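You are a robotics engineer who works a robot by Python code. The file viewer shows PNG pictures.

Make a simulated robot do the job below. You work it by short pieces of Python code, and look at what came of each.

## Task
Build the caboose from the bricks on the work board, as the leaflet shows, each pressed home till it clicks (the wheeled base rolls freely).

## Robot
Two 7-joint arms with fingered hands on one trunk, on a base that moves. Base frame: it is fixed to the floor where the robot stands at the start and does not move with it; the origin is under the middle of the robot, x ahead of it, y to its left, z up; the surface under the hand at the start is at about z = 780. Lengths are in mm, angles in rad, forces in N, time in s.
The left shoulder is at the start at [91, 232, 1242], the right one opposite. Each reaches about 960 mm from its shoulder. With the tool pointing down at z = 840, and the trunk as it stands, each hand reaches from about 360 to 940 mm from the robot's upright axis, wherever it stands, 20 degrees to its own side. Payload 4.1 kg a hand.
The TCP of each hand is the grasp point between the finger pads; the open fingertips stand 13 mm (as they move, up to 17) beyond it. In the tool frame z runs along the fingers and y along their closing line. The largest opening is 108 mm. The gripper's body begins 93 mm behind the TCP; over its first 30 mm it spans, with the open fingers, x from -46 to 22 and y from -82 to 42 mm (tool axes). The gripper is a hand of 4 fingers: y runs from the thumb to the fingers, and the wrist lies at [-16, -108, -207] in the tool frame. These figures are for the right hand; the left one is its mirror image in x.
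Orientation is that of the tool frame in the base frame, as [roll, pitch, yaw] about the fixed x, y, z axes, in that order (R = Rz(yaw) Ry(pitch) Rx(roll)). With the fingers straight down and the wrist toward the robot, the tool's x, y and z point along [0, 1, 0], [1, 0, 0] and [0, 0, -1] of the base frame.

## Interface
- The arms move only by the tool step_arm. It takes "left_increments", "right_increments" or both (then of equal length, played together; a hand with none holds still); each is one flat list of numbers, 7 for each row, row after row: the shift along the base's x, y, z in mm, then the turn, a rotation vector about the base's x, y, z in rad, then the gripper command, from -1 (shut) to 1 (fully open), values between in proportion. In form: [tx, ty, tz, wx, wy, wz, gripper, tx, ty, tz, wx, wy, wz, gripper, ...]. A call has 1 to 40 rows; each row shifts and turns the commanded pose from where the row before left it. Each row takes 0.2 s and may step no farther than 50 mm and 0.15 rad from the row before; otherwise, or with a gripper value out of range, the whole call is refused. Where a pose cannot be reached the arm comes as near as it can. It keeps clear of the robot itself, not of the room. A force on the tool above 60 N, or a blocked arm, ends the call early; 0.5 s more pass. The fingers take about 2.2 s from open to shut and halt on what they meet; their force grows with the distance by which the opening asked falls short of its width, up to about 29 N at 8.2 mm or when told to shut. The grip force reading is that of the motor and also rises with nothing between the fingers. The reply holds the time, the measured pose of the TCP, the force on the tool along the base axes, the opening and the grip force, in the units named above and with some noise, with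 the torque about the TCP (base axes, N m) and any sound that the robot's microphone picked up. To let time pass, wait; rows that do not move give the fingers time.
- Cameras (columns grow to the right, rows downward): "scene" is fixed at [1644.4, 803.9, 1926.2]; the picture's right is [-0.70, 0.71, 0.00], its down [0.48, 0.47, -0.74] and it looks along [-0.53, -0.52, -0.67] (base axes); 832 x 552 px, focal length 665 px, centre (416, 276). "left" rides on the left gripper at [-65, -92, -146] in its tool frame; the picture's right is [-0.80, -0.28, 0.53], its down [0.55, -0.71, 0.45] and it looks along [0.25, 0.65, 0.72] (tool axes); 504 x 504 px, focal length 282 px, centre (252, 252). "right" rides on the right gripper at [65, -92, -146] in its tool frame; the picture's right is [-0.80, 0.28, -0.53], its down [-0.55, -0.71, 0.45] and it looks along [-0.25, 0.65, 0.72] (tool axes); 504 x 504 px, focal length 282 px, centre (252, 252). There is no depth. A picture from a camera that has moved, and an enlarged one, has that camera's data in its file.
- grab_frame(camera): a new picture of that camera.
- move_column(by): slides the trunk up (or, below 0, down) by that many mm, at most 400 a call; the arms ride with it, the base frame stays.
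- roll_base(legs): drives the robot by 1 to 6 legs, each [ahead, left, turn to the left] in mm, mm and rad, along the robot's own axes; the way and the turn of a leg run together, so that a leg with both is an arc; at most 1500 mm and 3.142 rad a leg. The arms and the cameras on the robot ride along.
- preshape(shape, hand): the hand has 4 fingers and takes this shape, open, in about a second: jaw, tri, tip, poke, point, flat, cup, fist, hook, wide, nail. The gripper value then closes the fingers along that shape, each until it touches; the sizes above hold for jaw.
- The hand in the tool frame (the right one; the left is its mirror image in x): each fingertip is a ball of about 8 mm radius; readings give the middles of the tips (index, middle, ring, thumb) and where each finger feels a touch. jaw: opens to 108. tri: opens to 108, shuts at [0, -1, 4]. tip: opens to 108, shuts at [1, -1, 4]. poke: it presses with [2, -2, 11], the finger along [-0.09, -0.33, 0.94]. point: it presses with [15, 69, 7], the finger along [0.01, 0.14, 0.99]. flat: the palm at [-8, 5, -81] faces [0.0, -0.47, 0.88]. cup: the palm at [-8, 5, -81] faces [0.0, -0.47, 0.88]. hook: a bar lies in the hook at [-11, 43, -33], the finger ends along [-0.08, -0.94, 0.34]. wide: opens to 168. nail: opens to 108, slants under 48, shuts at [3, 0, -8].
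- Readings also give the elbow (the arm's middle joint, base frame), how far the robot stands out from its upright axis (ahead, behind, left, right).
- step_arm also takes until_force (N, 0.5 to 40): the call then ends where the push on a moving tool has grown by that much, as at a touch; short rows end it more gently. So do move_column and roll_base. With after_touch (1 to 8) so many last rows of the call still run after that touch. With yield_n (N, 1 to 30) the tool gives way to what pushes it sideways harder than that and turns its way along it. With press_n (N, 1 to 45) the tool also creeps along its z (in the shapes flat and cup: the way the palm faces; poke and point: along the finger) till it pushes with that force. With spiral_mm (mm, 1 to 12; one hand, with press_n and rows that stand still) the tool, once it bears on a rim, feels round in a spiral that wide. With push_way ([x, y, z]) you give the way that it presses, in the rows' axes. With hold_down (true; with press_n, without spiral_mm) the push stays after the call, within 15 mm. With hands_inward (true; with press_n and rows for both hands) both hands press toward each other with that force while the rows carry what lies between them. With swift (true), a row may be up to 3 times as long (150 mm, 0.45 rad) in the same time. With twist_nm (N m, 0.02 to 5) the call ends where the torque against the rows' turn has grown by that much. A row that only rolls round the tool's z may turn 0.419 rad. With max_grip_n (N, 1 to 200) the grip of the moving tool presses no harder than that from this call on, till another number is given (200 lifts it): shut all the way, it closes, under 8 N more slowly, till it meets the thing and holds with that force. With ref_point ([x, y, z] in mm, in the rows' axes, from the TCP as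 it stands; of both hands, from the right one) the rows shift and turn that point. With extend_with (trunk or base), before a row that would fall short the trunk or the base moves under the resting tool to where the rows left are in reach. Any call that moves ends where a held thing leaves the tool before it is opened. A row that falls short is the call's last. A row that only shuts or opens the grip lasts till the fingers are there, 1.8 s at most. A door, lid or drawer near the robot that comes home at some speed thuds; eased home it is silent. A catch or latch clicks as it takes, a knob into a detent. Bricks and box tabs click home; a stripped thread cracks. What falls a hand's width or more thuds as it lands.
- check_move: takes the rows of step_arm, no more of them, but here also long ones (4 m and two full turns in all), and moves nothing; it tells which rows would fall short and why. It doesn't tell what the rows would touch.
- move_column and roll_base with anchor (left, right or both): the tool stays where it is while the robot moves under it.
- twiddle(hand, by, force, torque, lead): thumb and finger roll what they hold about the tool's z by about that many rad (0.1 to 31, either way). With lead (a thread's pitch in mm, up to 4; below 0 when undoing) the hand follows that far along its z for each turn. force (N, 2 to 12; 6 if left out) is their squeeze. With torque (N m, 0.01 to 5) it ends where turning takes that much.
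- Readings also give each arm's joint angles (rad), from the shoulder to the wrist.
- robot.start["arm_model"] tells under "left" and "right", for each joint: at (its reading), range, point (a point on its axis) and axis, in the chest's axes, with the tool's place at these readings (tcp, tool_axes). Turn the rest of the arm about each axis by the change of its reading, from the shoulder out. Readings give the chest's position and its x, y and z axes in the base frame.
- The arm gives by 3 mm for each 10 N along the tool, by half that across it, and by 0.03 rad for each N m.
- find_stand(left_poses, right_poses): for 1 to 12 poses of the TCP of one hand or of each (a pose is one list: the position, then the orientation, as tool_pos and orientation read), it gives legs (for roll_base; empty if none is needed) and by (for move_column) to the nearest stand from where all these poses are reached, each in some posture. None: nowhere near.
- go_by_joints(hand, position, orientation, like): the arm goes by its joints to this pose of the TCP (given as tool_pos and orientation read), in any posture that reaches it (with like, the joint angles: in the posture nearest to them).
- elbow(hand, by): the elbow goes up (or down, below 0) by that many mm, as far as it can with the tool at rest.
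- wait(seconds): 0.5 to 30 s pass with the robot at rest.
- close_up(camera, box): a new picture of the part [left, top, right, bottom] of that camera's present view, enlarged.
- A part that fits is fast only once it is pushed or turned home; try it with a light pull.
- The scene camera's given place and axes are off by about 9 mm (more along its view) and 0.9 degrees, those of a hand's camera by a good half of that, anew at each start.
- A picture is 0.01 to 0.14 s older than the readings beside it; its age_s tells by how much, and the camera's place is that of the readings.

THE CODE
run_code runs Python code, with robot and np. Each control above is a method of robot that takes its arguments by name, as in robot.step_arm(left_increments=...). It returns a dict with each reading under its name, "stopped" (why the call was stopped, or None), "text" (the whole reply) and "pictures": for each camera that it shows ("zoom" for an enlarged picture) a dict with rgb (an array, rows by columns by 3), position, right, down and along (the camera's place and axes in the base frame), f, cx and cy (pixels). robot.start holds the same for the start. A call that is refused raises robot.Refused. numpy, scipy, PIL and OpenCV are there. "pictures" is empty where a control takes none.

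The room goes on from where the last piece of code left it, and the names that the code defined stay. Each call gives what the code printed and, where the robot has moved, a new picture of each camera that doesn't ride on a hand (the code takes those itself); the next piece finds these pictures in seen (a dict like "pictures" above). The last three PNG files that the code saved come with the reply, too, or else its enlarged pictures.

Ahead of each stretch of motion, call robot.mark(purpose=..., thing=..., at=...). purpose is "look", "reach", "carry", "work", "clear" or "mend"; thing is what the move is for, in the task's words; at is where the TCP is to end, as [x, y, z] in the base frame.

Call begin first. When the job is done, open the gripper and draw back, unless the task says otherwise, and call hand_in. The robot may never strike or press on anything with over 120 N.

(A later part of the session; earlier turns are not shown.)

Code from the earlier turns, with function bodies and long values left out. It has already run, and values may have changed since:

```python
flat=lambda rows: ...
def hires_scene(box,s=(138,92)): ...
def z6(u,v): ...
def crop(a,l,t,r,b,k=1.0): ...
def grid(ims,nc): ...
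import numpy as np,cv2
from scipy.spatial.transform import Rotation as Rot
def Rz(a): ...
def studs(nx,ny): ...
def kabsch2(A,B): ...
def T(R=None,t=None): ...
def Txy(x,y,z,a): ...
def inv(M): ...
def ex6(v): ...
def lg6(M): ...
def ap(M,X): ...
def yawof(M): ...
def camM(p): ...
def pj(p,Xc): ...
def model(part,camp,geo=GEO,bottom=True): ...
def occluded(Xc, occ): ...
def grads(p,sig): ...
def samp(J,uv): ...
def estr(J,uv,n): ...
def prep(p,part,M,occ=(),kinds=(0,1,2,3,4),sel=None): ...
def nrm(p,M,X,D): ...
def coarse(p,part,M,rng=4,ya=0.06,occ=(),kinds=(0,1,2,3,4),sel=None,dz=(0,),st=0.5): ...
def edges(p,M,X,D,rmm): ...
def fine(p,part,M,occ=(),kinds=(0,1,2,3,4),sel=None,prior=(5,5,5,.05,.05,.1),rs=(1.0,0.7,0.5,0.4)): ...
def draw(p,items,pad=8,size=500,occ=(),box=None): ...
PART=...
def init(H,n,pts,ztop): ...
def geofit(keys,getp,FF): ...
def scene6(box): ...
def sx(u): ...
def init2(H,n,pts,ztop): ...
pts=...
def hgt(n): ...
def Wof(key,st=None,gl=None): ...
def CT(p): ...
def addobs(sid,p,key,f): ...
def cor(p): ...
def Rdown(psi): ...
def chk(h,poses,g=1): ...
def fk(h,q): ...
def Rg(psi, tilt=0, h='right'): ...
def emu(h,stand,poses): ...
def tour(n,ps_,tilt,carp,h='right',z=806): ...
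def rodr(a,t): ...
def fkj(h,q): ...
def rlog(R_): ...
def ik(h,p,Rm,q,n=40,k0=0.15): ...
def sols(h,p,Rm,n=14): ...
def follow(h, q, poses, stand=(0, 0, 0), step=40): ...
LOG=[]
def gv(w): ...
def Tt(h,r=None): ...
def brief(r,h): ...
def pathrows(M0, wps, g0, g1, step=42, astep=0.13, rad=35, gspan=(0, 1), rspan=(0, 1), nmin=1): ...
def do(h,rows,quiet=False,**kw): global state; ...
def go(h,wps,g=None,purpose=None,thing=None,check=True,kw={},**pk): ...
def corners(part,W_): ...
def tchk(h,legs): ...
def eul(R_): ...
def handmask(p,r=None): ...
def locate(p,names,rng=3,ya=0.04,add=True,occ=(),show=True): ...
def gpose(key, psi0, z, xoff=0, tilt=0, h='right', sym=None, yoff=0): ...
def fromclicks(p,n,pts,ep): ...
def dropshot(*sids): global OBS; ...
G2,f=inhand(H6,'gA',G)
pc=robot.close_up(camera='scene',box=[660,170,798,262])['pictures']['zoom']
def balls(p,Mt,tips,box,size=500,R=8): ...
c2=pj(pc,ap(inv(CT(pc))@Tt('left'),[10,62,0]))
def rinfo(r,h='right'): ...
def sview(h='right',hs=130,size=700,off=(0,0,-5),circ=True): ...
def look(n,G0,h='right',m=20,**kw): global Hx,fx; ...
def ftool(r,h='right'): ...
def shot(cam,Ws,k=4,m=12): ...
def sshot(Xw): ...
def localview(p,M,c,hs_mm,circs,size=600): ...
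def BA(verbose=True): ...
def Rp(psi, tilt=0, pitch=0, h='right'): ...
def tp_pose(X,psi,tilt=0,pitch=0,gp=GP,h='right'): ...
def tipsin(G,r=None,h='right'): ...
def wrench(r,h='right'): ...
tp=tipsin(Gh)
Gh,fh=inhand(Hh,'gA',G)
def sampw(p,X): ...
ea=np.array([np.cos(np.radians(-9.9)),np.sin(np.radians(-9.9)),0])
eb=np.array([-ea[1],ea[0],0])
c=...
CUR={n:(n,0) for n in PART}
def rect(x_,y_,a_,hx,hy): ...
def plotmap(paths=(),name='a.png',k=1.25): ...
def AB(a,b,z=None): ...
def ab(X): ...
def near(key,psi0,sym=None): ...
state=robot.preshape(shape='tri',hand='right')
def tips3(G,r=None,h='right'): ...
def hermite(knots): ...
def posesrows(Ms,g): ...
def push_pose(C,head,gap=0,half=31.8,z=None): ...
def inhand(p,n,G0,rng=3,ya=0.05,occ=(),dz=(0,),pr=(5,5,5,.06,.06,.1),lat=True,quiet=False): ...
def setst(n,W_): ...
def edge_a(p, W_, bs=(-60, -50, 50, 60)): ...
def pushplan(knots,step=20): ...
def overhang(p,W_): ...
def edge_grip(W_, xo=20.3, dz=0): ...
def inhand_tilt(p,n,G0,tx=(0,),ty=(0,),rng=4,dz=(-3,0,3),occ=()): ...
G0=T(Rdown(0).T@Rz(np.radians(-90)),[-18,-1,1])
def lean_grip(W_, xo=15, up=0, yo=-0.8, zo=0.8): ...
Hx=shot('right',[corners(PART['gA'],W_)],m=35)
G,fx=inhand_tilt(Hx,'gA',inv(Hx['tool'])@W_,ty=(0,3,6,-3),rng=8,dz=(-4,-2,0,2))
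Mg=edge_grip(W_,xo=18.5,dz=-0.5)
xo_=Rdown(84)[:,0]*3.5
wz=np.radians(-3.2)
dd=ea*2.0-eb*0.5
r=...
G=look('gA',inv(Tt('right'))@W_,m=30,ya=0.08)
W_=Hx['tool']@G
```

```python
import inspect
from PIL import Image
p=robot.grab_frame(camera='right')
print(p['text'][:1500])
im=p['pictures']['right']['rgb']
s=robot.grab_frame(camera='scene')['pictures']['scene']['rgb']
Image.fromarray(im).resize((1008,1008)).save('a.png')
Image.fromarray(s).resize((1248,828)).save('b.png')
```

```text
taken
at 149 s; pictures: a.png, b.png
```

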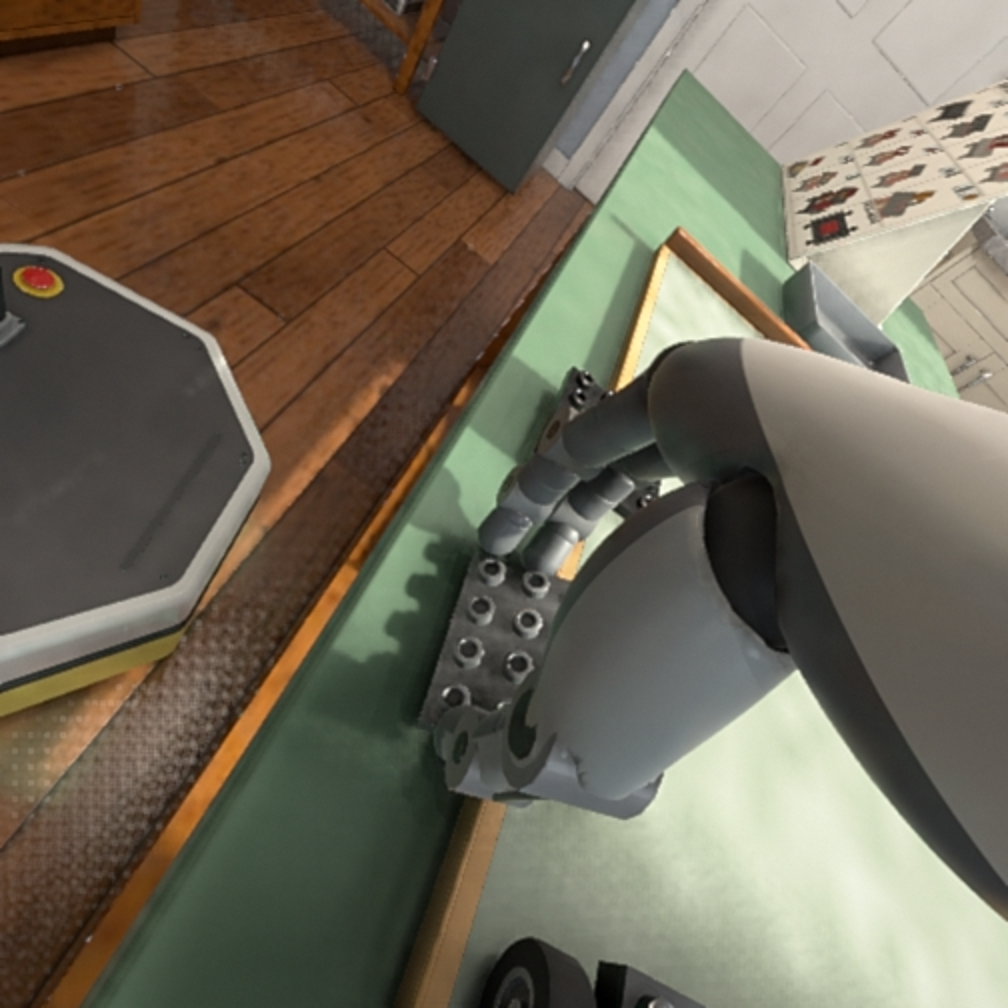

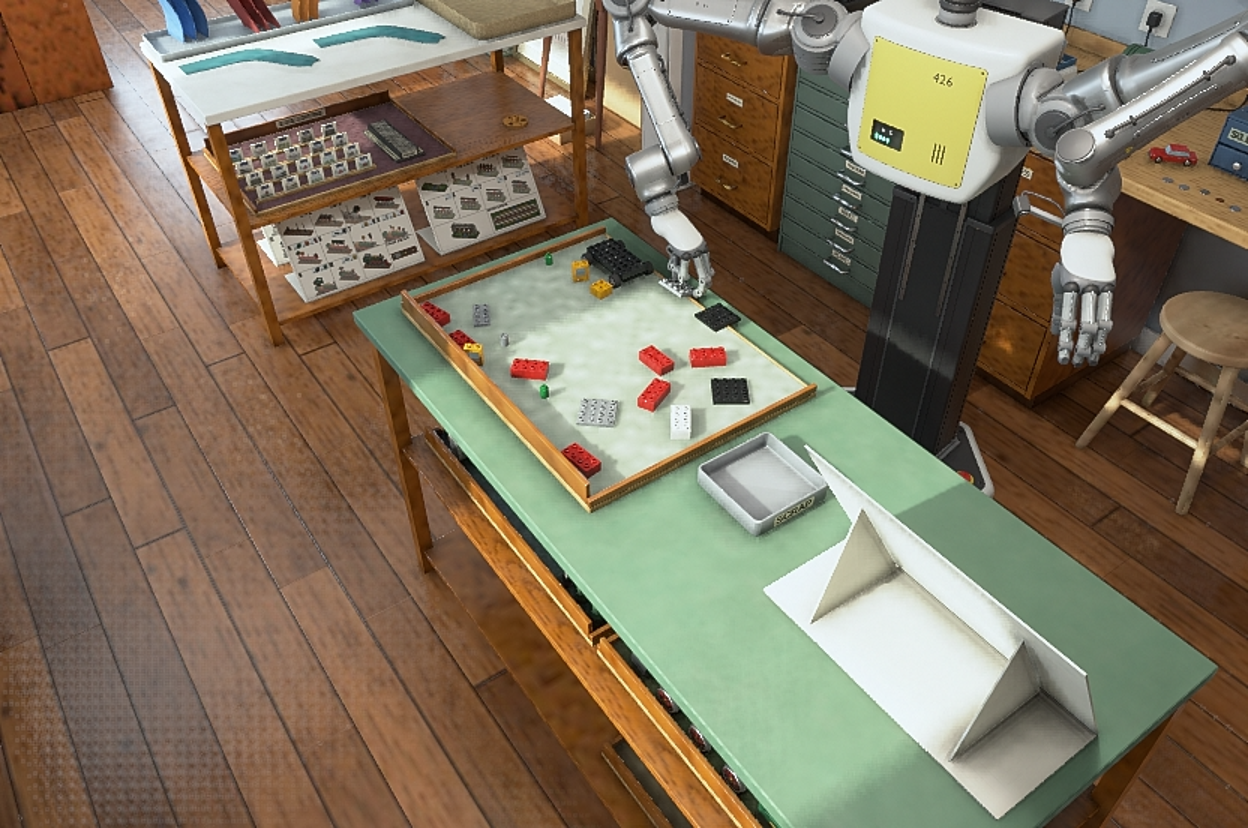

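```python
print(state['text'][:2500])
z=robot.close_up(camera='right',box=[190,220,330,420])['pictures']['zoom']['rgb']
Image.fromarray(z).save('a.png'); print(z.shape)
S=sshot(np.array([385,-290,805.]))
Image.fromarray(S['rgb']).save('b.png'); print(S['rgb'].shape)
for l in LOG[-4:]:
    print(l[0],np.round(l[1],3).tolist(),l[2]);print(l[3][:900]);print()
```

```text
time: 148.7
left_tool_pos: [421.0, 442.3, 1069.8]
left_orientation: [2.844, -0.001, 2.171]
left_wrist_force: [0.1, 0.3, -0.2]
left_mean force: [-0.07, 0.0, 0.01]
left_ft_torque: [-0.03, 0.0, 0.03]
left_grip_width: 107.4
left_grip_force: 0.1
left_shape: jaw
left_fingertips: [[-8.8, 60.7, 3.7], [10.1, 62.3, 3.3], [28.0, 61.9, -0.4], [6.4, -60.5, 2.5]]
left_joint angles: [-0.03, 2.33, -0.105, 2.513, -2.302, 1.051, -1.089]
left_elbow: [104.8, 522.0, 1477.2]
right_tool_pos: [373.4, -289.9, 801.9]
right_orientation: [3.125, 0.001, 3.003]
right_wrist_force: [-4.8, 0.1, 11.5]
right_mean force: [-1.2, 0.22, 1.96]
right_ft_torque: [-0.06, 0.04, -0.06]
right_grip_width: 55.0
right_grip_force: 2.2
right_shape: tri
right_fingertips: [[10.2, 34.6, 4.0], [-9.6, 36.6, 4.5], [-27.3, -7.4, -63.8], [-2.2, -32.5, 2.7]]
right_joint angles: [0.948, 1.532, -1.737, 2.361, 1.375, -0.314, -0.56]
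right_elbow: [211.2, -598.4, 1237.3]
right joints allow a turn about the tool's z of: [0.0, 0.0]
trunk travel left (down, up): [-724.0, 216.0]
robot x, y, heading: [1.0, -0.2, 0.001]
stands out: [488.0, 289.0, 605.0, 680.0]
chest position: [-0.1, -0.2, 1215.8]
chest axes: [[1.0, -0.0001, -0.0007], [0.0001, 1.0, -0.0004], [0.0007, 0.0004, 1.0]]
(504, 504, 3)
(552, 832, 3)
right [[0.0, 0.0, 1.5, 0.0, 0.0, 0.0, 0.185], [0.0, 0.0, 1.5, 0.0, 0.0, 0.0, 0.37], [0.0, 0.0, 1.5, 0.0, 0.0, 0.0, 0.481], [0.0, 0.0, 3.084, -0.007, -0.031, 0.003, 0.481], [0.998, -0.085, 6.482, -0.016, -0.067, 0.007, 0.481], [6.142, -0.521, 5.936, -0.021, -0.09, 0.009, 0.481], [8.475, -0.718, 2.273, -0.021, -0.09, 0.009, 0.481], [6.403, -0.543, 1.548, -0.016, -0.067, 0.007, 0.481], [2.988, -0.253, 0.722, -0.007, -0.031, 0.003, 0.481]] {'max_grip_n': 4}
time: 142.2
left_tool_pos: [422.4, 442.2, 1070.0]
left_orientation: [2.844, -0.001, 2.171]
left_wrist_force: [0.1, 0.7, 0.5]
left_ft_torque: [-0.01, 0.03, 0.0]
left_grip_width: 107.4
left_grip_force: 0.0
left_shape: jaw
left_fingertips: [[-8.8, 60.7, 3.7], [10.1, 62.3, 3.3], [28.0, 61.9, -0.4], [6.4, -60.5, 2.5]]
left_joint angles: [-0.035, 2.33, -0.103, 2.513, -2.306, 1.052, -1.086]
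left_elbow: [106.9, 518.8, 1478.7]
right_tool_pos: [399.9, -292.6, 822.6]
right_orientation: [-3.103, 0.389, 3.07]
right_wrist_force: [0.4, 0.8, 1.3]
right_ft_torque: [0.01, -0.03, 0.03]
right_grip_width: 79.4
right_grip_force: 0.0
right_shape: tri
right_fingertips: [[8.8, 47.3, 4.7], [-9.4, 47.8, 5.2], [-27.1, -7.7, -59.7], [-5.3, -47.3, 2.9]]
right_joint angles: [0.415, 1.562, -1.312, 2.412, 0.407, -0.326, -0.094]
right_elbow: [142.4, -616.1, 1201.7]
right joints allow a turn about the tool's z of: [2.618,

right [[-2.038, 0.269, -0.066, 0.007, 0.031, -0.0, 0.481], [-4.368, 0.575, -0.141, 0.014, 0.067, -0.0, 0.481], [-5.822, 0.767, -0.226, 0.019, 0.089, -0.0, 0.481], [-5.522, 0.711, -1.665, 0.019, 0.089, -0.0, 0.481], [-3.54, 0.418, -4.528, 0.019, 0.089, -0.0, 0.481], [-1.016, 0.071, -5.763, 0.004, 0.02, -0.0, 0.481], [-0.488, 0.0, -5.857, 0.0, 0.0, -0.0, 0.481], [-0.366, 0.0, -4.392, 0.0, 0.0, -0.0, 0.481], [-0.171, 0.0, -2.05, 0.0, 0.0, -0.0, 0.481]] {}
time: 144.2
left_tool_pos: [421.5, 443.4, 1069.6]
left_orientation: [2.844, -0.001, 2.171]
left_wrist_force: [1.1, 1.0, -0.1]
left_ft_torque: [-0.02, 0.05, -0.01]
left_grip_width: 107.4
left_grip_force: 0.0
left_shape: jaw
left_fingertips: [[-8.8, 60.7, 3.7], [10.1, 62.3, 3.3], [28.0, 61.9, -0.4], [6.4, -60.5, 2.5]]
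left_joint angles: [-0.03, 2.33, -0.106, 2.513, -2.302, 1.051, -1.089]
left_elbow: [106.5, 520.2, 1477.2]
right_tool_pos: [376.0, -289.7, 803.7]
right_orientation: [3.137, -0.003, 3.058]
right_wrist_force: [-2.5, 1.2, 16.8]
right_ft_torque: [-0.82, -0.07, -0.14]
right_grip_width: 79.2
right_grip_force: 0.0
right_shape: tri
right_fingertips: [[8.8, 47.3, 4.7], [-9.4, 47.8, 5.2], [-27.1, -7.7, -59.7], [-4.7, -47.8, 2.4]]
right_joint angles: [0.99, 1.517, -1.745, 2.349, 1.478, -0.353, -0.668]
right_elbow: [220.4, -599.2, 1240.9]
right joints allow a turn about the tool's z of: [

right [[0.0, 0.0, 6.5, 0.0, 0.0, 0.0, 0.481], [-2.088, 0.22, 0.5, 0.0, 0.0, -0.034, 0.481], [-1.392, 0.146, 0.0, 0.0, 0.0, -0.022, 0.481], [0.0, 0.0, -3.5, 0.0, 0.0, 0.0, 0.481], [0.0, 0.0, -3.5, 0.0, 0.0, 0.0, 0.481], [0.0, 0.0, 0.0, 0.0, 0.0, 0.0, 0.481], [0.0, 0.0, 0.0, 0.0, 0.0, 0.0, 0.481]] {}
time: 145.6
left_tool_pos: [422.7, 441.9, 1070.1]
left_orientation: [2.844, -0.001, 2.171]
left_wrist_force: [-0.4, 0.2, 0.5]
left_mean force: [-0.02, 0.04, 0.12]
left_ft_torque: [0.01, 0.02, 0.0]
left_grip_width: 107.4
left_grip_force: 0.1
left_shape: jaw
left_fingertips: [[-8.8, 60.7, 3.7], [10.1, 62.3, 3.3], [28.0, 61.9, -0.4], [6.4, -60.5, 2.5]]
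left_joint angles: [-0.026, 2.332, -0.108, 2.513, -2.302, 1.049, -1.087]
left_elbow: [107.8, 519.4, 1477.4]
right_tool_pos: [372.2, -289.4, 796.5]
right_orientation: [3.124, -0.001, 3.008]
right_wrist_force: [-0.1, -0.3, -0.8]
right_mean force: [0.38, -0.03, 0.27]
right_ft_torque: [0.0, -0.01, -0.01]
right_grip_width: 79.3
right_grip_force: 0.0
right_shape: tri
right_fingertips: [[8.8, 47.3, 4.7], [-9.4, 47.8, 5.2], [-27.1, -7.7, -59.7], [-5.4, -47.9, 2.8]]
right_joint angles: [0.939, 1.527, -1.74, 2.36, 1.36, -0.307, -0.557]
right_elbow: [21

right [[0.942, -0.418, 0.0, 0.0, 0.0, 0.0, 0.389], [0.942, -0.418, 0.0, 0.0, 0.0, 0.0, 0.296], [0.0, -0.0, 0.0, 0.0, 0.0, 0.0, 0.222], [0.0, -0.0, 0.0, 0.0, 0.0, 0.0, 0.148], [0.0, -0.0, 0.0, 0.0, 0.0, 0.0, 0.074], [0.0, -0.0, 0.0, 0.0, 0.0, 0.0, 0.074], [0.0, -0.0, 0.0, 0.0, 0.0, 0.0, 0.074], [0.0, -0.0, 0.0, 0.0, 0.0, 0.0, 0.074]] {'max_grip_n': 4}
time: 148.7
left_tool_pos: [421.0, 442.3, 1069.8]
left_orientation: [2.844, -0.001, 2.171]
left_wrist_force: [0.1, 0.3, -0.2]
left_mean force: [-0.07, 0.0, 0.01]
left_ft_torque: [-0.03, 0.0, 0.03]
left_grip_width: 107.4
left_grip_force: 0.1
left_shape: jaw
left_fingertips: [[-8.8, 60.7, 3.7], [10.1, 62.3, 3.3], [28.0, 61.9, -0.4], [6.4, -60.5, 2.5]]
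left_joint angles: [-0.03, 2.33, -0.105, 2.513, -2.302, 1.051, -1.089]
left_elbow: [104.8, 522.0, 1477.2]
right_tool_pos: [373.4, -289.9, 801.9]
right_orientation: [3.125, 0.001, 3.003]
right_wrist_force: [-4.8, 0.1, 11.5]
right_mean force: [-1.2, 0.22, 1.96]
right_ft_torque: [-0.06, 0.04, -0.06]
right_grip_width: 55.0
right_grip_force: 2.2
right_shape: tri
right_fingertips: [[10.2, 34.6, 4.0], [-9.6, 36.6, 4.5], [-27.3, -7.4, -63.8], [-2.2, -32.5, 2.7]]
right_joint angles: [0.948, 1.532, -1.737, 2.361, 1.375, -0.314, -0.56]
right_elbow: [211
at 149 s; pictures: a.png, b.png
```

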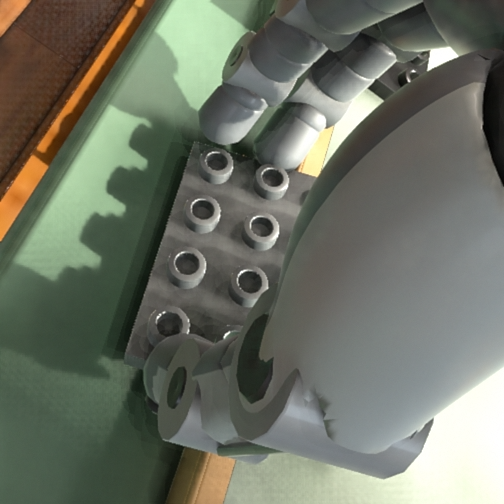

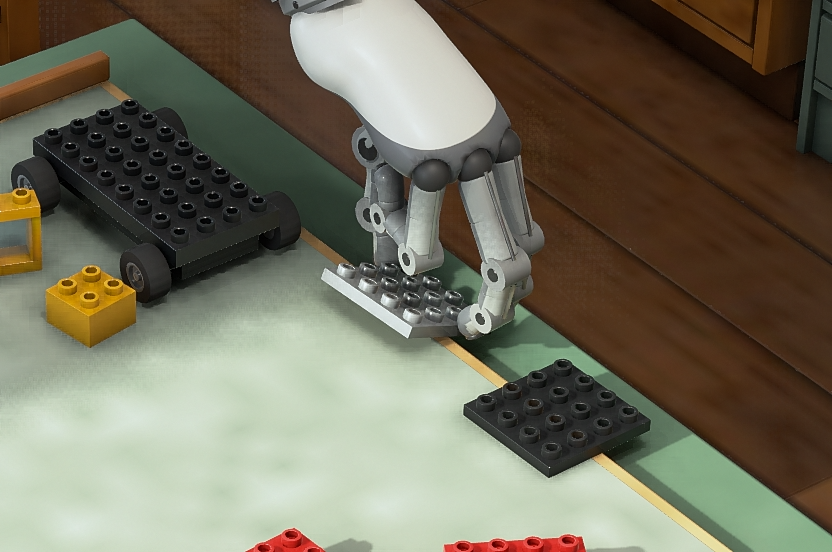

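```python
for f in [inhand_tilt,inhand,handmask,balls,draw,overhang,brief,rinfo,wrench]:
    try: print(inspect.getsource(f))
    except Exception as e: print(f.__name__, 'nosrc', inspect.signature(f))
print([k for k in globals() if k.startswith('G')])
print(Wof(CUR['gA']))
```

```text
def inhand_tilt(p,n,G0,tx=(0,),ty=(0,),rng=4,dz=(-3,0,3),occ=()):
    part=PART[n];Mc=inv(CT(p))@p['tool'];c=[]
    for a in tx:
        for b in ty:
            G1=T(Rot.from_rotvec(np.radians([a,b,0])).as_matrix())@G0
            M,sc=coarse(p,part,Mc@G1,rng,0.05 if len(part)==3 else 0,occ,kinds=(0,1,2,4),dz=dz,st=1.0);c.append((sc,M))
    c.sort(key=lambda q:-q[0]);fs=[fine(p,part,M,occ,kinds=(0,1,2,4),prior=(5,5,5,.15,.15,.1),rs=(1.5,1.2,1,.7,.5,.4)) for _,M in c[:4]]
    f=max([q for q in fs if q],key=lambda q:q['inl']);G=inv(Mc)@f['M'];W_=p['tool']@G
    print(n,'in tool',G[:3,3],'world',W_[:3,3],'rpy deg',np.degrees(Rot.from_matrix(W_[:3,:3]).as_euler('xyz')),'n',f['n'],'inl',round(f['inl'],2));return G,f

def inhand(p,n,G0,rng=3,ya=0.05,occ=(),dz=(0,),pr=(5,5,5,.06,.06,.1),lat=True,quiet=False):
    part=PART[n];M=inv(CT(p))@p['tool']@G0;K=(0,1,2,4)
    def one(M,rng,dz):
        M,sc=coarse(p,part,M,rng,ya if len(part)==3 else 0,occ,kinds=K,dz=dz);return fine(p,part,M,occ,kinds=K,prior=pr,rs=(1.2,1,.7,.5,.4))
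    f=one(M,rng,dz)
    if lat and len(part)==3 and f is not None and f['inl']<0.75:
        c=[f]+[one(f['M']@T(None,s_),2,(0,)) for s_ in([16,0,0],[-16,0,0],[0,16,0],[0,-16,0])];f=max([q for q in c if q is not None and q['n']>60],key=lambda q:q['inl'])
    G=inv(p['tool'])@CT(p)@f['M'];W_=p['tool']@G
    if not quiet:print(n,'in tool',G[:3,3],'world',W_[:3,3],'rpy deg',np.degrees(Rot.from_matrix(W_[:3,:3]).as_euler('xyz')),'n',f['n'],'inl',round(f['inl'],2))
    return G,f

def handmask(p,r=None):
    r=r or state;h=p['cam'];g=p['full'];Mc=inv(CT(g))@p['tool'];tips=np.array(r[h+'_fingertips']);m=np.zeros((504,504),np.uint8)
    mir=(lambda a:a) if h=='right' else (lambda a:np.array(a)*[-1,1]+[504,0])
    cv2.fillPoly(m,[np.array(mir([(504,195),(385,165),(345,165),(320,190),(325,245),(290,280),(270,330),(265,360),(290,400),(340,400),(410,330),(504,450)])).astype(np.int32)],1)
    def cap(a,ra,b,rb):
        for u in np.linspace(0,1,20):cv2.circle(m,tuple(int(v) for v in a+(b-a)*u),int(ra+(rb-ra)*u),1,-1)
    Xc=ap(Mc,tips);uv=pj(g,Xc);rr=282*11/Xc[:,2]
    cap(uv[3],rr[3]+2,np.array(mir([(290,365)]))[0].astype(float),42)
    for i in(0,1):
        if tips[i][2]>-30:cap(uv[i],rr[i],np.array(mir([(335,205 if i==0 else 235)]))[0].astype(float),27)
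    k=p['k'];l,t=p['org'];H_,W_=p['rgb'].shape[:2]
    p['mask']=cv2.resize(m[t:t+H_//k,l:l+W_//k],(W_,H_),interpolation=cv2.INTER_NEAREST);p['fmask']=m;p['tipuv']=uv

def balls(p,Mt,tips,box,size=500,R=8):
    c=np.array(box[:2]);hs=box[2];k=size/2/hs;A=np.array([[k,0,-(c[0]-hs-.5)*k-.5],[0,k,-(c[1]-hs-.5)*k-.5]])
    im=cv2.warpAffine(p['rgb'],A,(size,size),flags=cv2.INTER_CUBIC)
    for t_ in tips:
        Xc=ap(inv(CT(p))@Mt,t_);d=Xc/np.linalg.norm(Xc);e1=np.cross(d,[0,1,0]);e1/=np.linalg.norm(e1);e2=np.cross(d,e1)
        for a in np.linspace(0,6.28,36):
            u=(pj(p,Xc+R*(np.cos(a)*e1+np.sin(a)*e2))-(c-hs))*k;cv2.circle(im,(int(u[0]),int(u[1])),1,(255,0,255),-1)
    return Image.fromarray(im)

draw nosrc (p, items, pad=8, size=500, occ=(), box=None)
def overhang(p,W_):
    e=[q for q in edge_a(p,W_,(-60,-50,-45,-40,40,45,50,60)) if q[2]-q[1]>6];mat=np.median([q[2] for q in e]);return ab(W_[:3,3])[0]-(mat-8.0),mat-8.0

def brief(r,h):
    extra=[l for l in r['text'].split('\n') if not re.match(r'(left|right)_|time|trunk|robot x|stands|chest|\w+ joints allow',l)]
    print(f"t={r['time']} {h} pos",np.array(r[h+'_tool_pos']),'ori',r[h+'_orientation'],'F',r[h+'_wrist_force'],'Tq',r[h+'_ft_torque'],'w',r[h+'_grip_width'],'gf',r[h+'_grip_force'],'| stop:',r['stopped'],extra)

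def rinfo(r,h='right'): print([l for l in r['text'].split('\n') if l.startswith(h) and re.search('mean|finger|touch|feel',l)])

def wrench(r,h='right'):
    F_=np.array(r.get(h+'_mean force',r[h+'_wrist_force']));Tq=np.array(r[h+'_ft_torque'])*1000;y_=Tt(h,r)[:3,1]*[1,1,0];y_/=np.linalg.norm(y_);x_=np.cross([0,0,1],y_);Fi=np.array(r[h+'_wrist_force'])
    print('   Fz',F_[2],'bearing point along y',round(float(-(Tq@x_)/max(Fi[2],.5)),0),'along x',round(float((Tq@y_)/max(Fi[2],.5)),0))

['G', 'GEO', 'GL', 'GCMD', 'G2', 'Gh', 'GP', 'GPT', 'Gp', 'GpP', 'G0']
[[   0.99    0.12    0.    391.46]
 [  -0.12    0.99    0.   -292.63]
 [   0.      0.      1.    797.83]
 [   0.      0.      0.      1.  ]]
at 149 s; pictures: none, as the robot has not moved
```

```python
print(G,'\n',G2,'\n',G0,'\n',Gh)
for nm,Gx in (('G',G),('G2',G2),('G0',G0)):
    print(nm,Gx[:3,3],np.degrees(Rot.from_matrix((Tt('right')@Gx)[:3,:3]).as_euler('xyz')));print(tips3(Gx))
def view(n,Gx,h='right',size=800,hs=260,m=30):
    p=shot(h,[corners(PART[n],Tt(h)@Gx)],m=m)
    return p
p=view('gA',G)
print(p['rgb'].shape,p['k'])
im=draw(p,[(PART['gA'],inv(CT(p))@p['tool']@G)],pad=60,size=900)
im.save('a.png')
```

```text
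[[ -1.     0.08  -0.01 -19.09]
 [  0.08   1.    -0.01  -0.38]
 [  0.01  -0.02  -1.     5.71]
 [  0.     0.     0.     1.  ]] 
 [[-1.   -0.05 -0.02 -1.21]
 [-0.05  0.99  0.11 -8.98]
 [ 0.02  0.11 -0.99  3.79]
 [ 0.    0.    0.    1.  ]] 
 [[ -1.   0.   0. -18.]
 [  0.   1.   0.  -1.]
 [  0.   0.  -1.   1.]
 [  0.   0.   0.   1.]] 
 [[-0.64  0.03 -0.77  0.81]
 [-0.01  1.    0.05 -1.42]
 [ 0.77  0.03 -0.64  6.74]
 [ 0.    0.    0.    1.  ]]
G [-19.09  -0.38   5.71] [ 1.83  0.32 -3.37]
[[-26.58  35.23   0.95]
 [ -6.69  35.64   0.6 ]
 [-19.57 -32.62   3.36]]
G2 [-1.21 -8.98  3.79] [ -5.21   1.04 -10.83]
[[-13.5   40.76   3.94]
 [  6.17  43.76   4.13]
 [  2.26 -25.41  -1.6 ]]
G0 [-18.  -1.   1.] [ 0.95 -0.06 -7.94]
[[-28.2  33.6  -3. ]
 [ -8.4  35.6  -3.5]
 [-15.8 -33.5  -1.7]]
(1008, 1008, 3) 4
at 149 s; pictures: a.png
```

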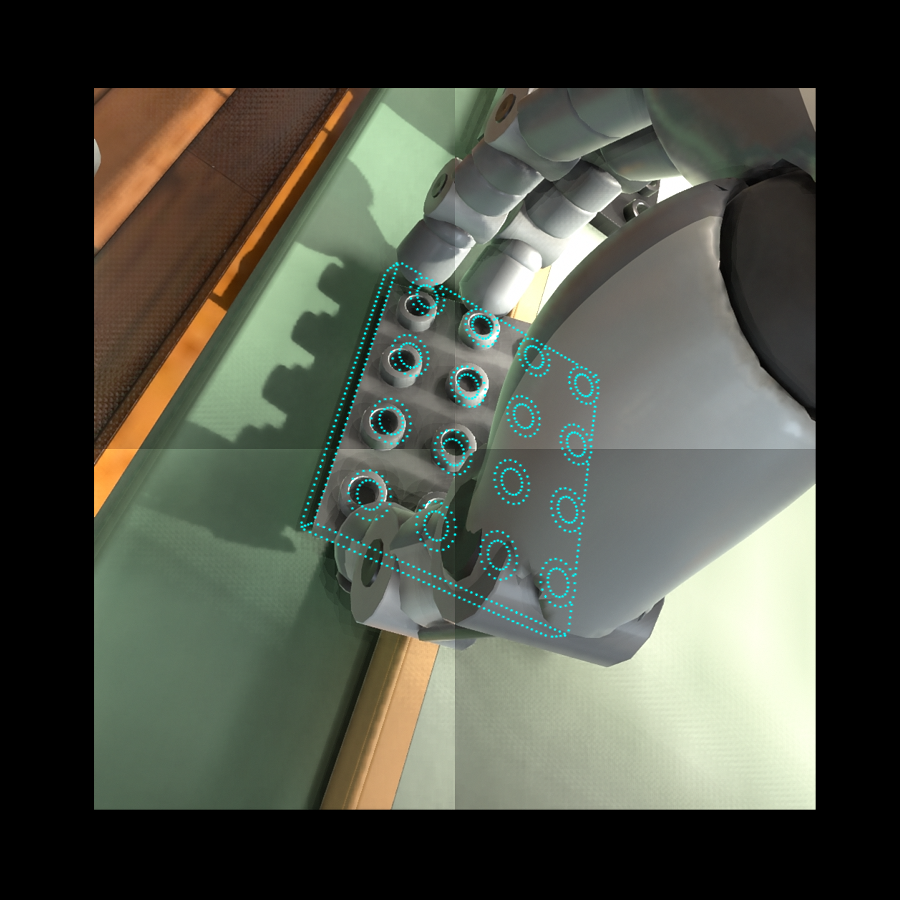

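```python
handmask(p)
Gs=G.copy()
def tiltG(G_,deg,px):  # rotate about the tool y through x=px
    return T(None,[px,0,10])@T(Rot.from_rotvec([0,np.radians(deg),0]).as_matrix())@T(None,[-px,0,-10])@G_
best=None
for d in(-15,-22,-28):
    try:
        Gx,f=inhand_tilt(p,'gA',tiltG(G,d,-15),rng=5,dz=(-4,-2,0,2,4))
        print(tips3(Gx))
        if best is None or f['inl']>best[1]['inl']:best=(Gx,f)
    except Exception as e: print(e)
Gx=best[0]
im=draw(p,[(PART['gA'],inv(CT(p))@p['tool']@Gx)],pad=20,size=900)
im.save('a.png')
S=sshot(np.array([385,-290,805.]))
draw(S,[(PART['gA'],inv(CT(S))@p['tool']@Gx)],pad=80,size=900).save('b.png')
```

```text
gA in tool [-19.63   0.66   1.46] world [ 392.61 -290.93  800.45] rpy deg [ -2.85 -22.46  -3.91] n 265 inl 0.86
[[-26.22  33.51  10.29]
 [ -8.03  34.53   2.29]
 [-18.99 -34.09   4.29]]
gA in tool [-19.6    0.62   1.38] world [ 392.57 -290.96  800.53] rpy deg [ -2.88 -22.56  -3.91] n 265 inl 0.86
[[-26.21  33.54  10.27]
 [ -8.03  34.56   2.23]
 [-18.98 -34.06   4.22]]
gA in tool [-19.52   0.52   1.18] world [ 392.48 -291.06  800.74] rpy deg [ -2.97 -22.66  -3.91] n 263 inl 0.85
[[-26.2   33.63  10.15]
 [ -8.03  34.67   2.08]
 [-18.97 -33.95   3.99]]
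at 149 s; pictures: a.png, b.png
```

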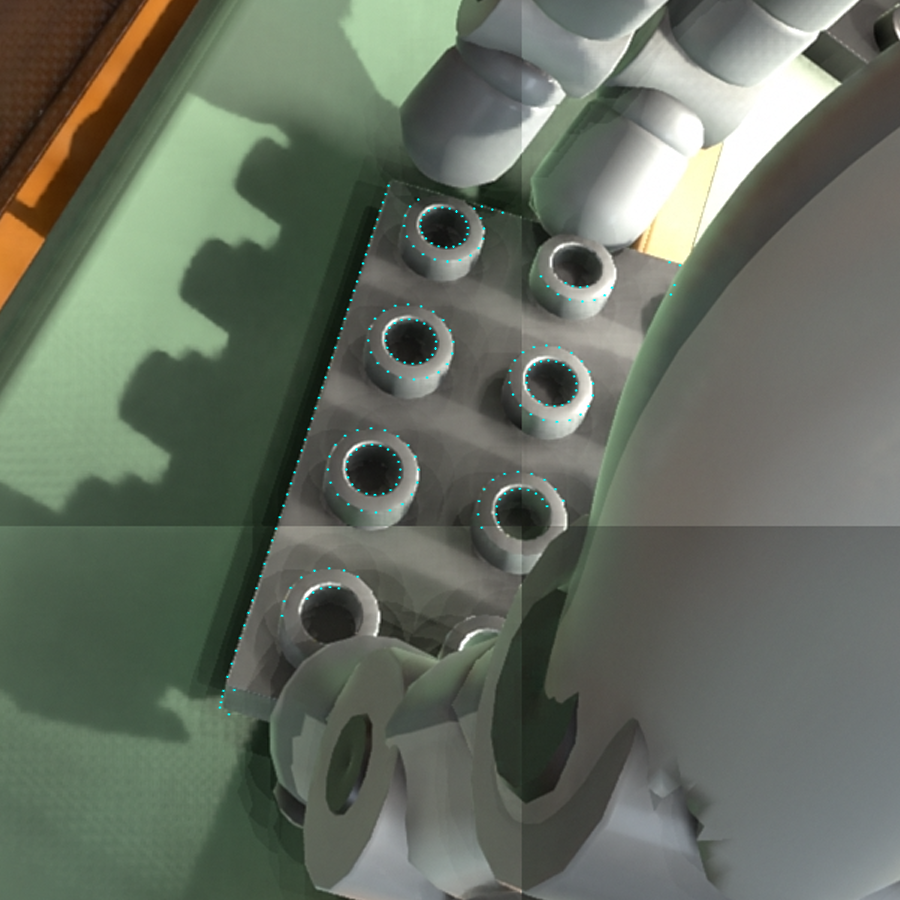

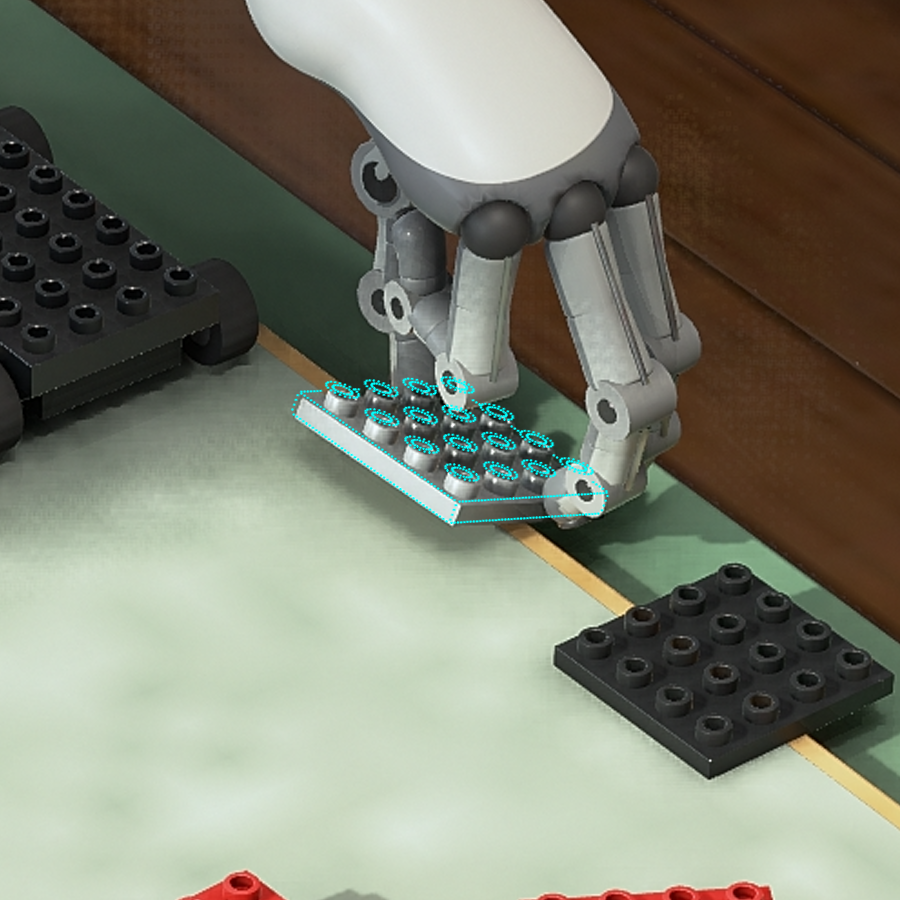

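```python
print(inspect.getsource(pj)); 
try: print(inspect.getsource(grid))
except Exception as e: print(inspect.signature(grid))
S=sshot(np.array([385,-300,825.]))
Mt=p['tool']
def crop(q,c,hs,size=900,pts=(),M=None):
    c=np.array(c,float);k=size/2/hs;A=np.array([[k,0,-(c[0]-hs-.5)*k-.5],[0,k,-(c[1]-hs-.5)*k-.5]])
    im=cv2.warpAffine(q['rgb'],A,(size,size),flags=cv2.INTER_CUBIC)
    im=np.ascontiguousarray((255*(im/255.)**0.7).astype(np.uint8))
    for X,col in pts:
        u=(pj(q,ap(inv(CT(q))@M,np.array(X,float)))-(c-hs))*k;cv2.circle(im,(int(u[0]),int(u[1])),2,col,-1)
    return Image.fromarray(im)
tp=np.array(state['right_fingertips'])+[0,-2,0]
pts=[]
for i in(1,3):
    for s_ in range(0,41,4): pts.append((tp[i]+[0,0,-s_],(255,0,255)))
    for s_ in range(0,41,4): pts.append((tp[i]+[-10,0,-s_],(0,255,0)))
c=pj(S,ap(inv(CT(S))@Mt,np.array([0,0,-20.])))
crop(S,c,130,1000,pts,Mt).save('a.png')
pts=[]
for i in(0,3):
    for s_ in range(0,41,4): pts.append((tp[i]+[0,0,-s_],(255,0,255)))
    for s_ in range(0,41,4): pts.append((tp[i]+[10,0,-s_],(0,255,0)))
c2=pj(p,ap(inv(CT(p))@Mt,np.array([0,-10,-15.])))
crop(p,c2,400,1000,pts,Mt).save('b.png')
```

```text
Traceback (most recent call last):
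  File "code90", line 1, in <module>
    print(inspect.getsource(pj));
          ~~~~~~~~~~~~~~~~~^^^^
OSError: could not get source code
at 149 s; pictures: none, as the robot has not moved
```

```python
S=sshot(np.array([385,-300,825.]))
Mt=p['tool']
def crop(q,c,hs,size=900,pts=(),M=None,gam=0.7):
    c=np.array(c,float);k=size/2/hs;A=np.array([[k,0,-(c[0]-hs-.5)*k-.5],[0,k,-(c[1]-hs-.5)*k-.5]])
    im=cv2.warpAffine(q['rgb'],A,(size,size),flags=cv2.INTER_CUBIC)
    im=np.ascontiguousarray((255*(im/255.)**gam).astype(np.uint8))
    for X,col in pts:
        u=(pj(q,ap(inv(CT(q))@M,np.array(X,float)))-(c-hs))*k;cv2.circle(im,(int(u[0]),int(u[1])),2,col,-1)
    return Image.fromarray(im)
tp=np.array(state['right_fingertips'])+[0,-2,0]
pts=[]
for i in(1,3):
    for s_ in range(0,41,4): pts.append((tp[i]+[0,0,-s_],(255,0,255)))
    for s_ in range(0,41,4): pts.append((tp[i]+[-10,0,-s_],(0,255,0)))
c=pj(S,ap(inv(CT(S))@Mt,np.array([0,0,-20.])))
crop(S,c,130,1000,pts,Mt).save('a.png')
pts=[]
for i in(0,3):
    for s_ in range(0,41,4): pts.append((tp[i]+[0,0,-s_],(255,0,255)))
    for s_ in range(0,41,4): pts.append((tp[i]+[10,0,-s_],(0,255,0)))
c2=pj(p,ap(inv(CT(p))@Mt,np.array([0,-10,-15.])))
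crop(p,c2,400,1000,pts,Mt).save('b.png')
```

```text
at 149 s; pictures: a.png, b.png
```

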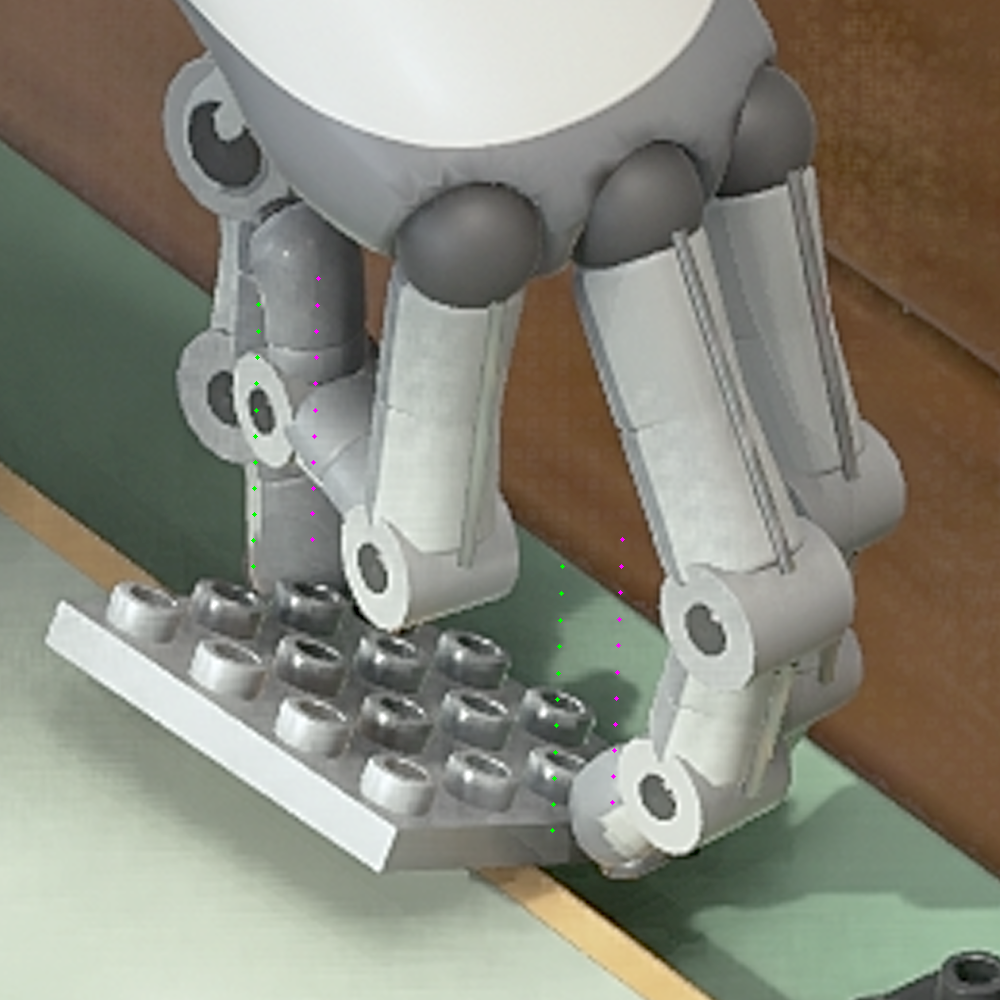

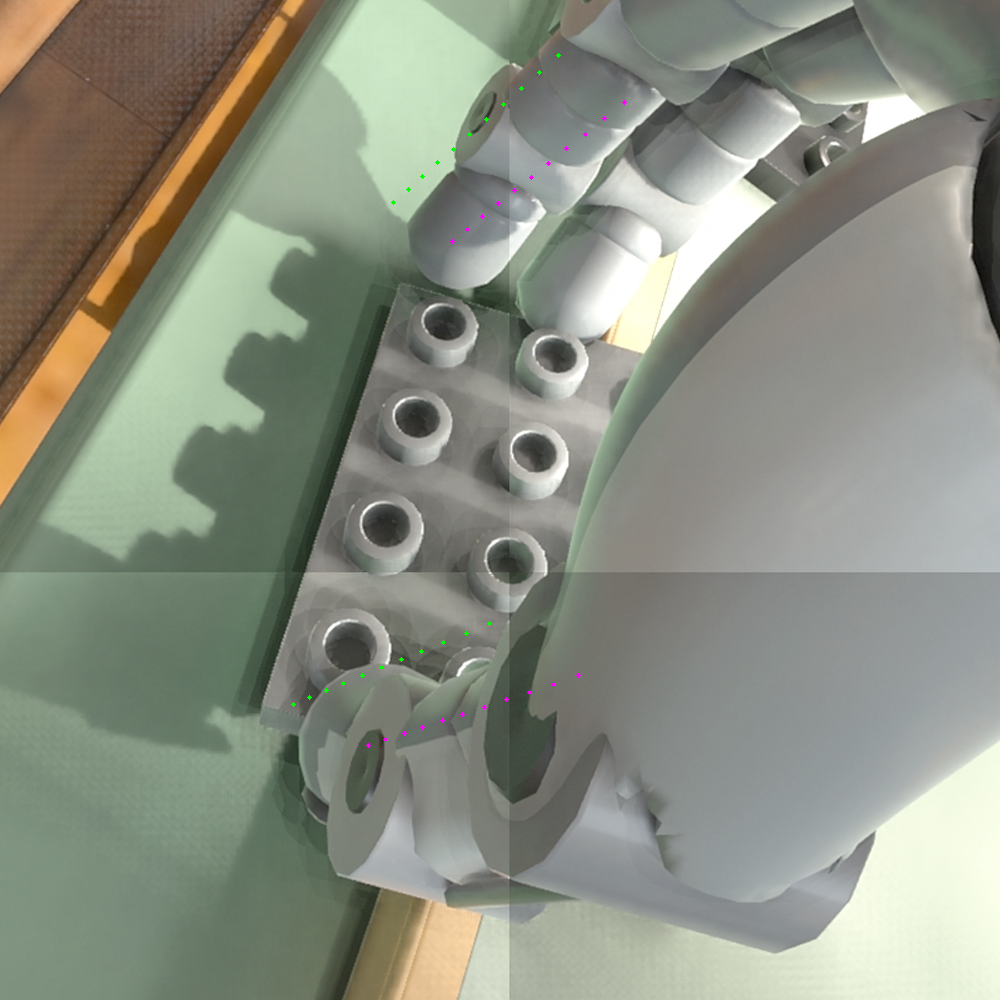

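```python
Gc=Gx.copy()
def meas(n='gA',tys=(0,),txs=(0,),rng=4,save='a.png',dz=(-3,0,3),G0_=None):
    global Gc,pc,Wc
    G0_=Gc if G0_ is None else G0_
    pc=shot('right',[corners(PART[n],Tt('right')@G0_)],m=25);handmask(pc)
    best=None
    for d in tys:
        try:
            Gx,f=inhand_tilt(pc,n,tiltG(G0_,d,-15),tx=txs,rng=rng,dz=dz)
            if best is None or f['inl']>best[1]['inl']:best=(Gx,f)
        except Exception as e: print('fit failed',e)
    Gc=best[0];Wc=pc['tool']@Gc
    print('tips in part',np.round(tips3(Gc),1).tolist())
    draw(pc,[(PART[n],inv(CT(pc))@Wc)],pad=30,size=700).save(save)
    return Gc
def grip(w,n=3,h='right',d=(0,0,0),**kw):
    r=do(h,[list(d)+[0,0,0,gv(w)]]+[[0,0,0,0,0,0,gv(w)]]*n,**kw);rinfo(r,h);return r
robot.mark(purpose='mend',thing='grey 4x4 plate',at=[373,-290,797])
grip(62,4)
meas(tys=(0,8,15,22))
```

```text
t=150.5 right pos [ 373.8 -290.   798.6] ori [3.123, -0.002, 3.005] F [0.5, 0.9, -0.3] Tq [0.03, -0.03, 0.04] w 61.7 gf 0.0 | stop: None []
['right_mean force: [-1.32, 0.83, 3.36]', 'right_fingertips: [[10.5, 38.3, 4.0], [-8.9, 38.7, 4.2], [-27.8, -7.8, -59.4], [-4.1, -38.9, 3.7]]']
gA in tool [-18.22  -0.02  -1.93] world [ 392.58 -291.37  801.9 ] rpy deg [ -2.92 -22.37  -3.74] n 305 inl 0.85
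gA in tool [-18.32   0.12  -1.66] world [ 392.7  -291.24  801.63] rpy deg [ -2.77 -22.23  -3.76] n 306 inl 0.85
gA in tool [-19.3    0.82   1.23] world [ 393.77 -290.62  798.75] rpy deg [ -1.88 -18.62  -3.94] n 316 inl 0.72
gA in tool [-19.2   -1.54   5.63] world [ 393.35 -292.85  794.31] rpy deg [-2.86 -0.72 -4.88] n 318 inl 0.46
tips in part [[-26.1, 38.1, 7.1], [-8.3, 37.5, -0.5], [-18.1, -39.6, -1.5]]
at 150 s; pictures: scene, a.png
```

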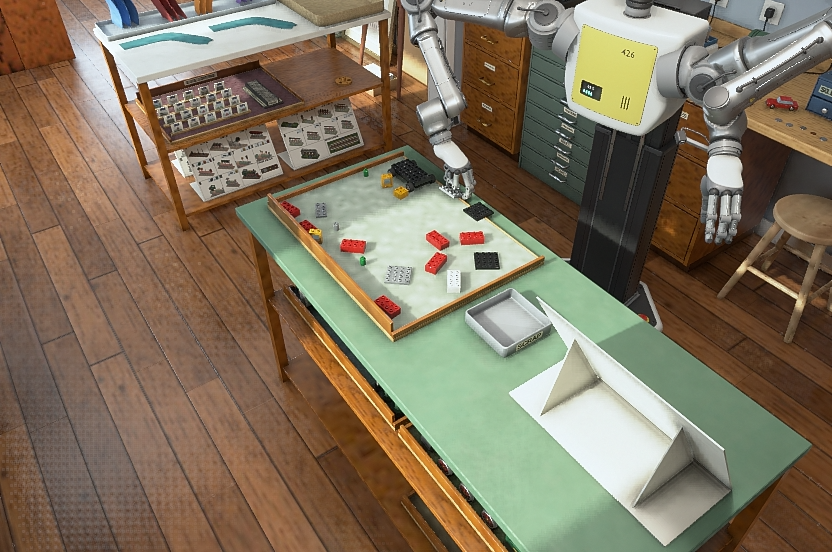

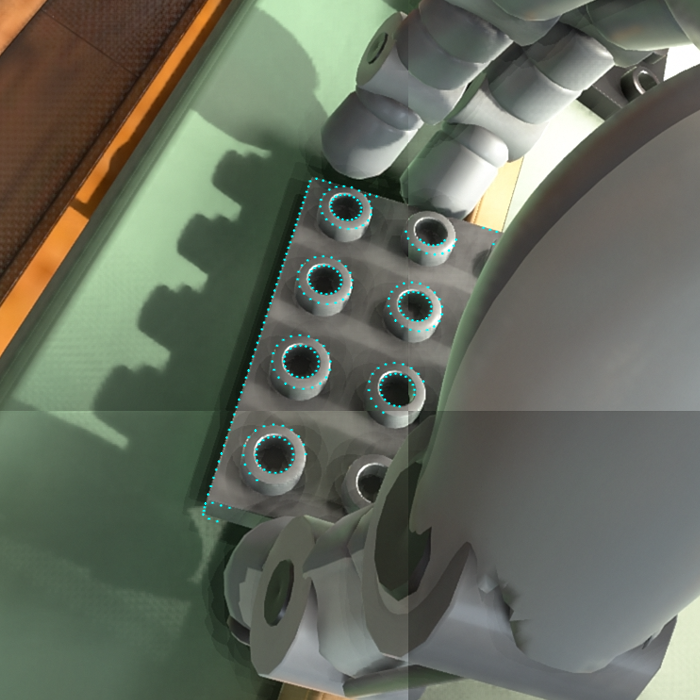

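```python
grip(69,4)
meas(tys=(0,22))
print(ab(Wc[:3,3]),ab(Tt('right')[:3,3]))
```

```text
t=151.8 right pos [ 373.9 -290.2  798.4] ori [3.123, -0.002, 3.005] F [0.4, 0.7, 0.6] Tq [-0.01, -0.03, 0.01] w 67.6 gf 0.1 | stop: None []
['right_mean force: [-0.02, 0.12, 0.3]', 'right_fingertips: [[10.0, 42.7, 3.7], [-9.0, 42.4, 4.9], [-27.8, -7.8, -59.4], [-4.0, -41.6, 2.9]]']
gA in tool [-22.93   2.09  -0.61] world [ 397.62 -290.17  800.35] rpy deg [  0.88 -15.29  -4.01] n 294 inl 0.51
gA in tool [-21.38   1.48   0.84] world [ 396.   -290.54  798.89] rpy deg [ 0.52 -0.33 -4.06] n 278 inl 0.9
tips in part [[-28.8, 41.2, -2.3], [-9.8, 39.7, -3.6], [-20.3, -43.8, -2.3]]
[ -0.74 260.21] [-22.58 256.74]
at 152 s; pictures: scene, a.png
```

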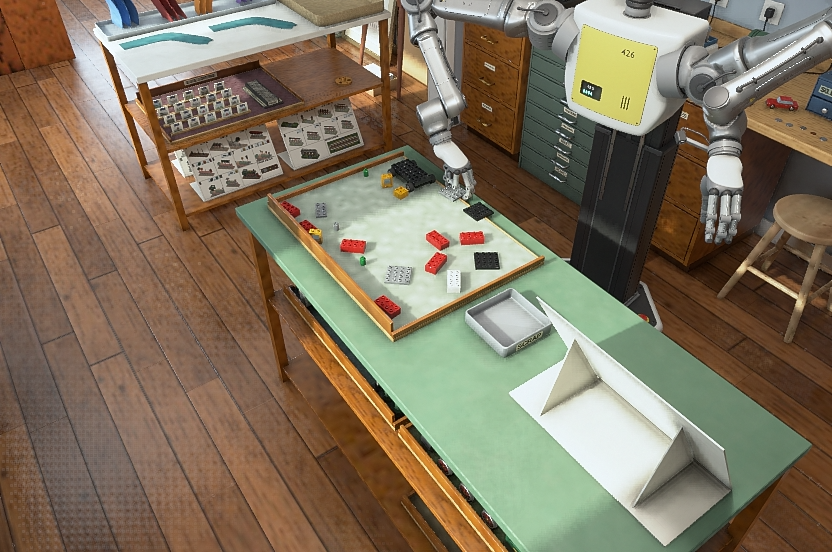

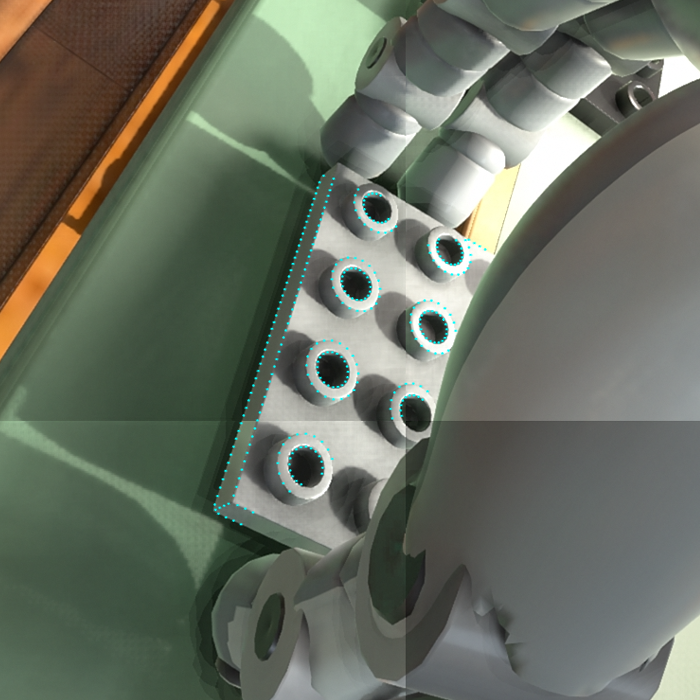

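```python
robot.mark(purpose='reach',thing='grey 4x4 plate',at=[374,-291,797])
r=do('right',[[0.3,-1.0,-1.5,0,0,0.03,gv(69)],[0,0,0,0,0,0.02,gv(65)]]+[[0,0,0,0,0,0,gv(65)]]*3,max_grip_n=1.5);rinfo(r)
meas(tys=(0,-12))
print(ab(Wc[:3,3]),ab(Tt('right')[:3,3]))
```

```text
t=152.9 right pos [ 375.  -289.9  796.8] ori [3.123, -0.005, 3.052] F [0.0, 0.6, -0.3] Tq [-0.03, -0.03, 0.03] w 64.4 gf 0.0 | stop: None []
['right_mean force: [-0.18, -0.08, -0.01]', 'right_fingertips: [[9.7, 40.1, 4.6], [-8.4, 38.8, 4.2], [-27.8, -7.8, -59.4], [-3.5, -39.9, 3.6]]']
gA in tool [-21.53   0.91  -0.9 ] world [ 395.85 -289.89  797.35] rpy deg [ 0.37 -0.49 -4.07] n 242 inl 0.89
gA in tool [-21.51   0.82  -1.06] world [ 395.82 -289.98  797.51] rpy deg [ 0.26 -0.66 -4.12] n 242 inl 0.9
tips in part [[-30.6, 37.9, -4.6], [-12.5, 36.3, -4.6], [-18.9, -42.3, -4.9]]
[ -1.03 260.73] [-21.55 257.23]
at 153 s; pictures: scene, a.png
```

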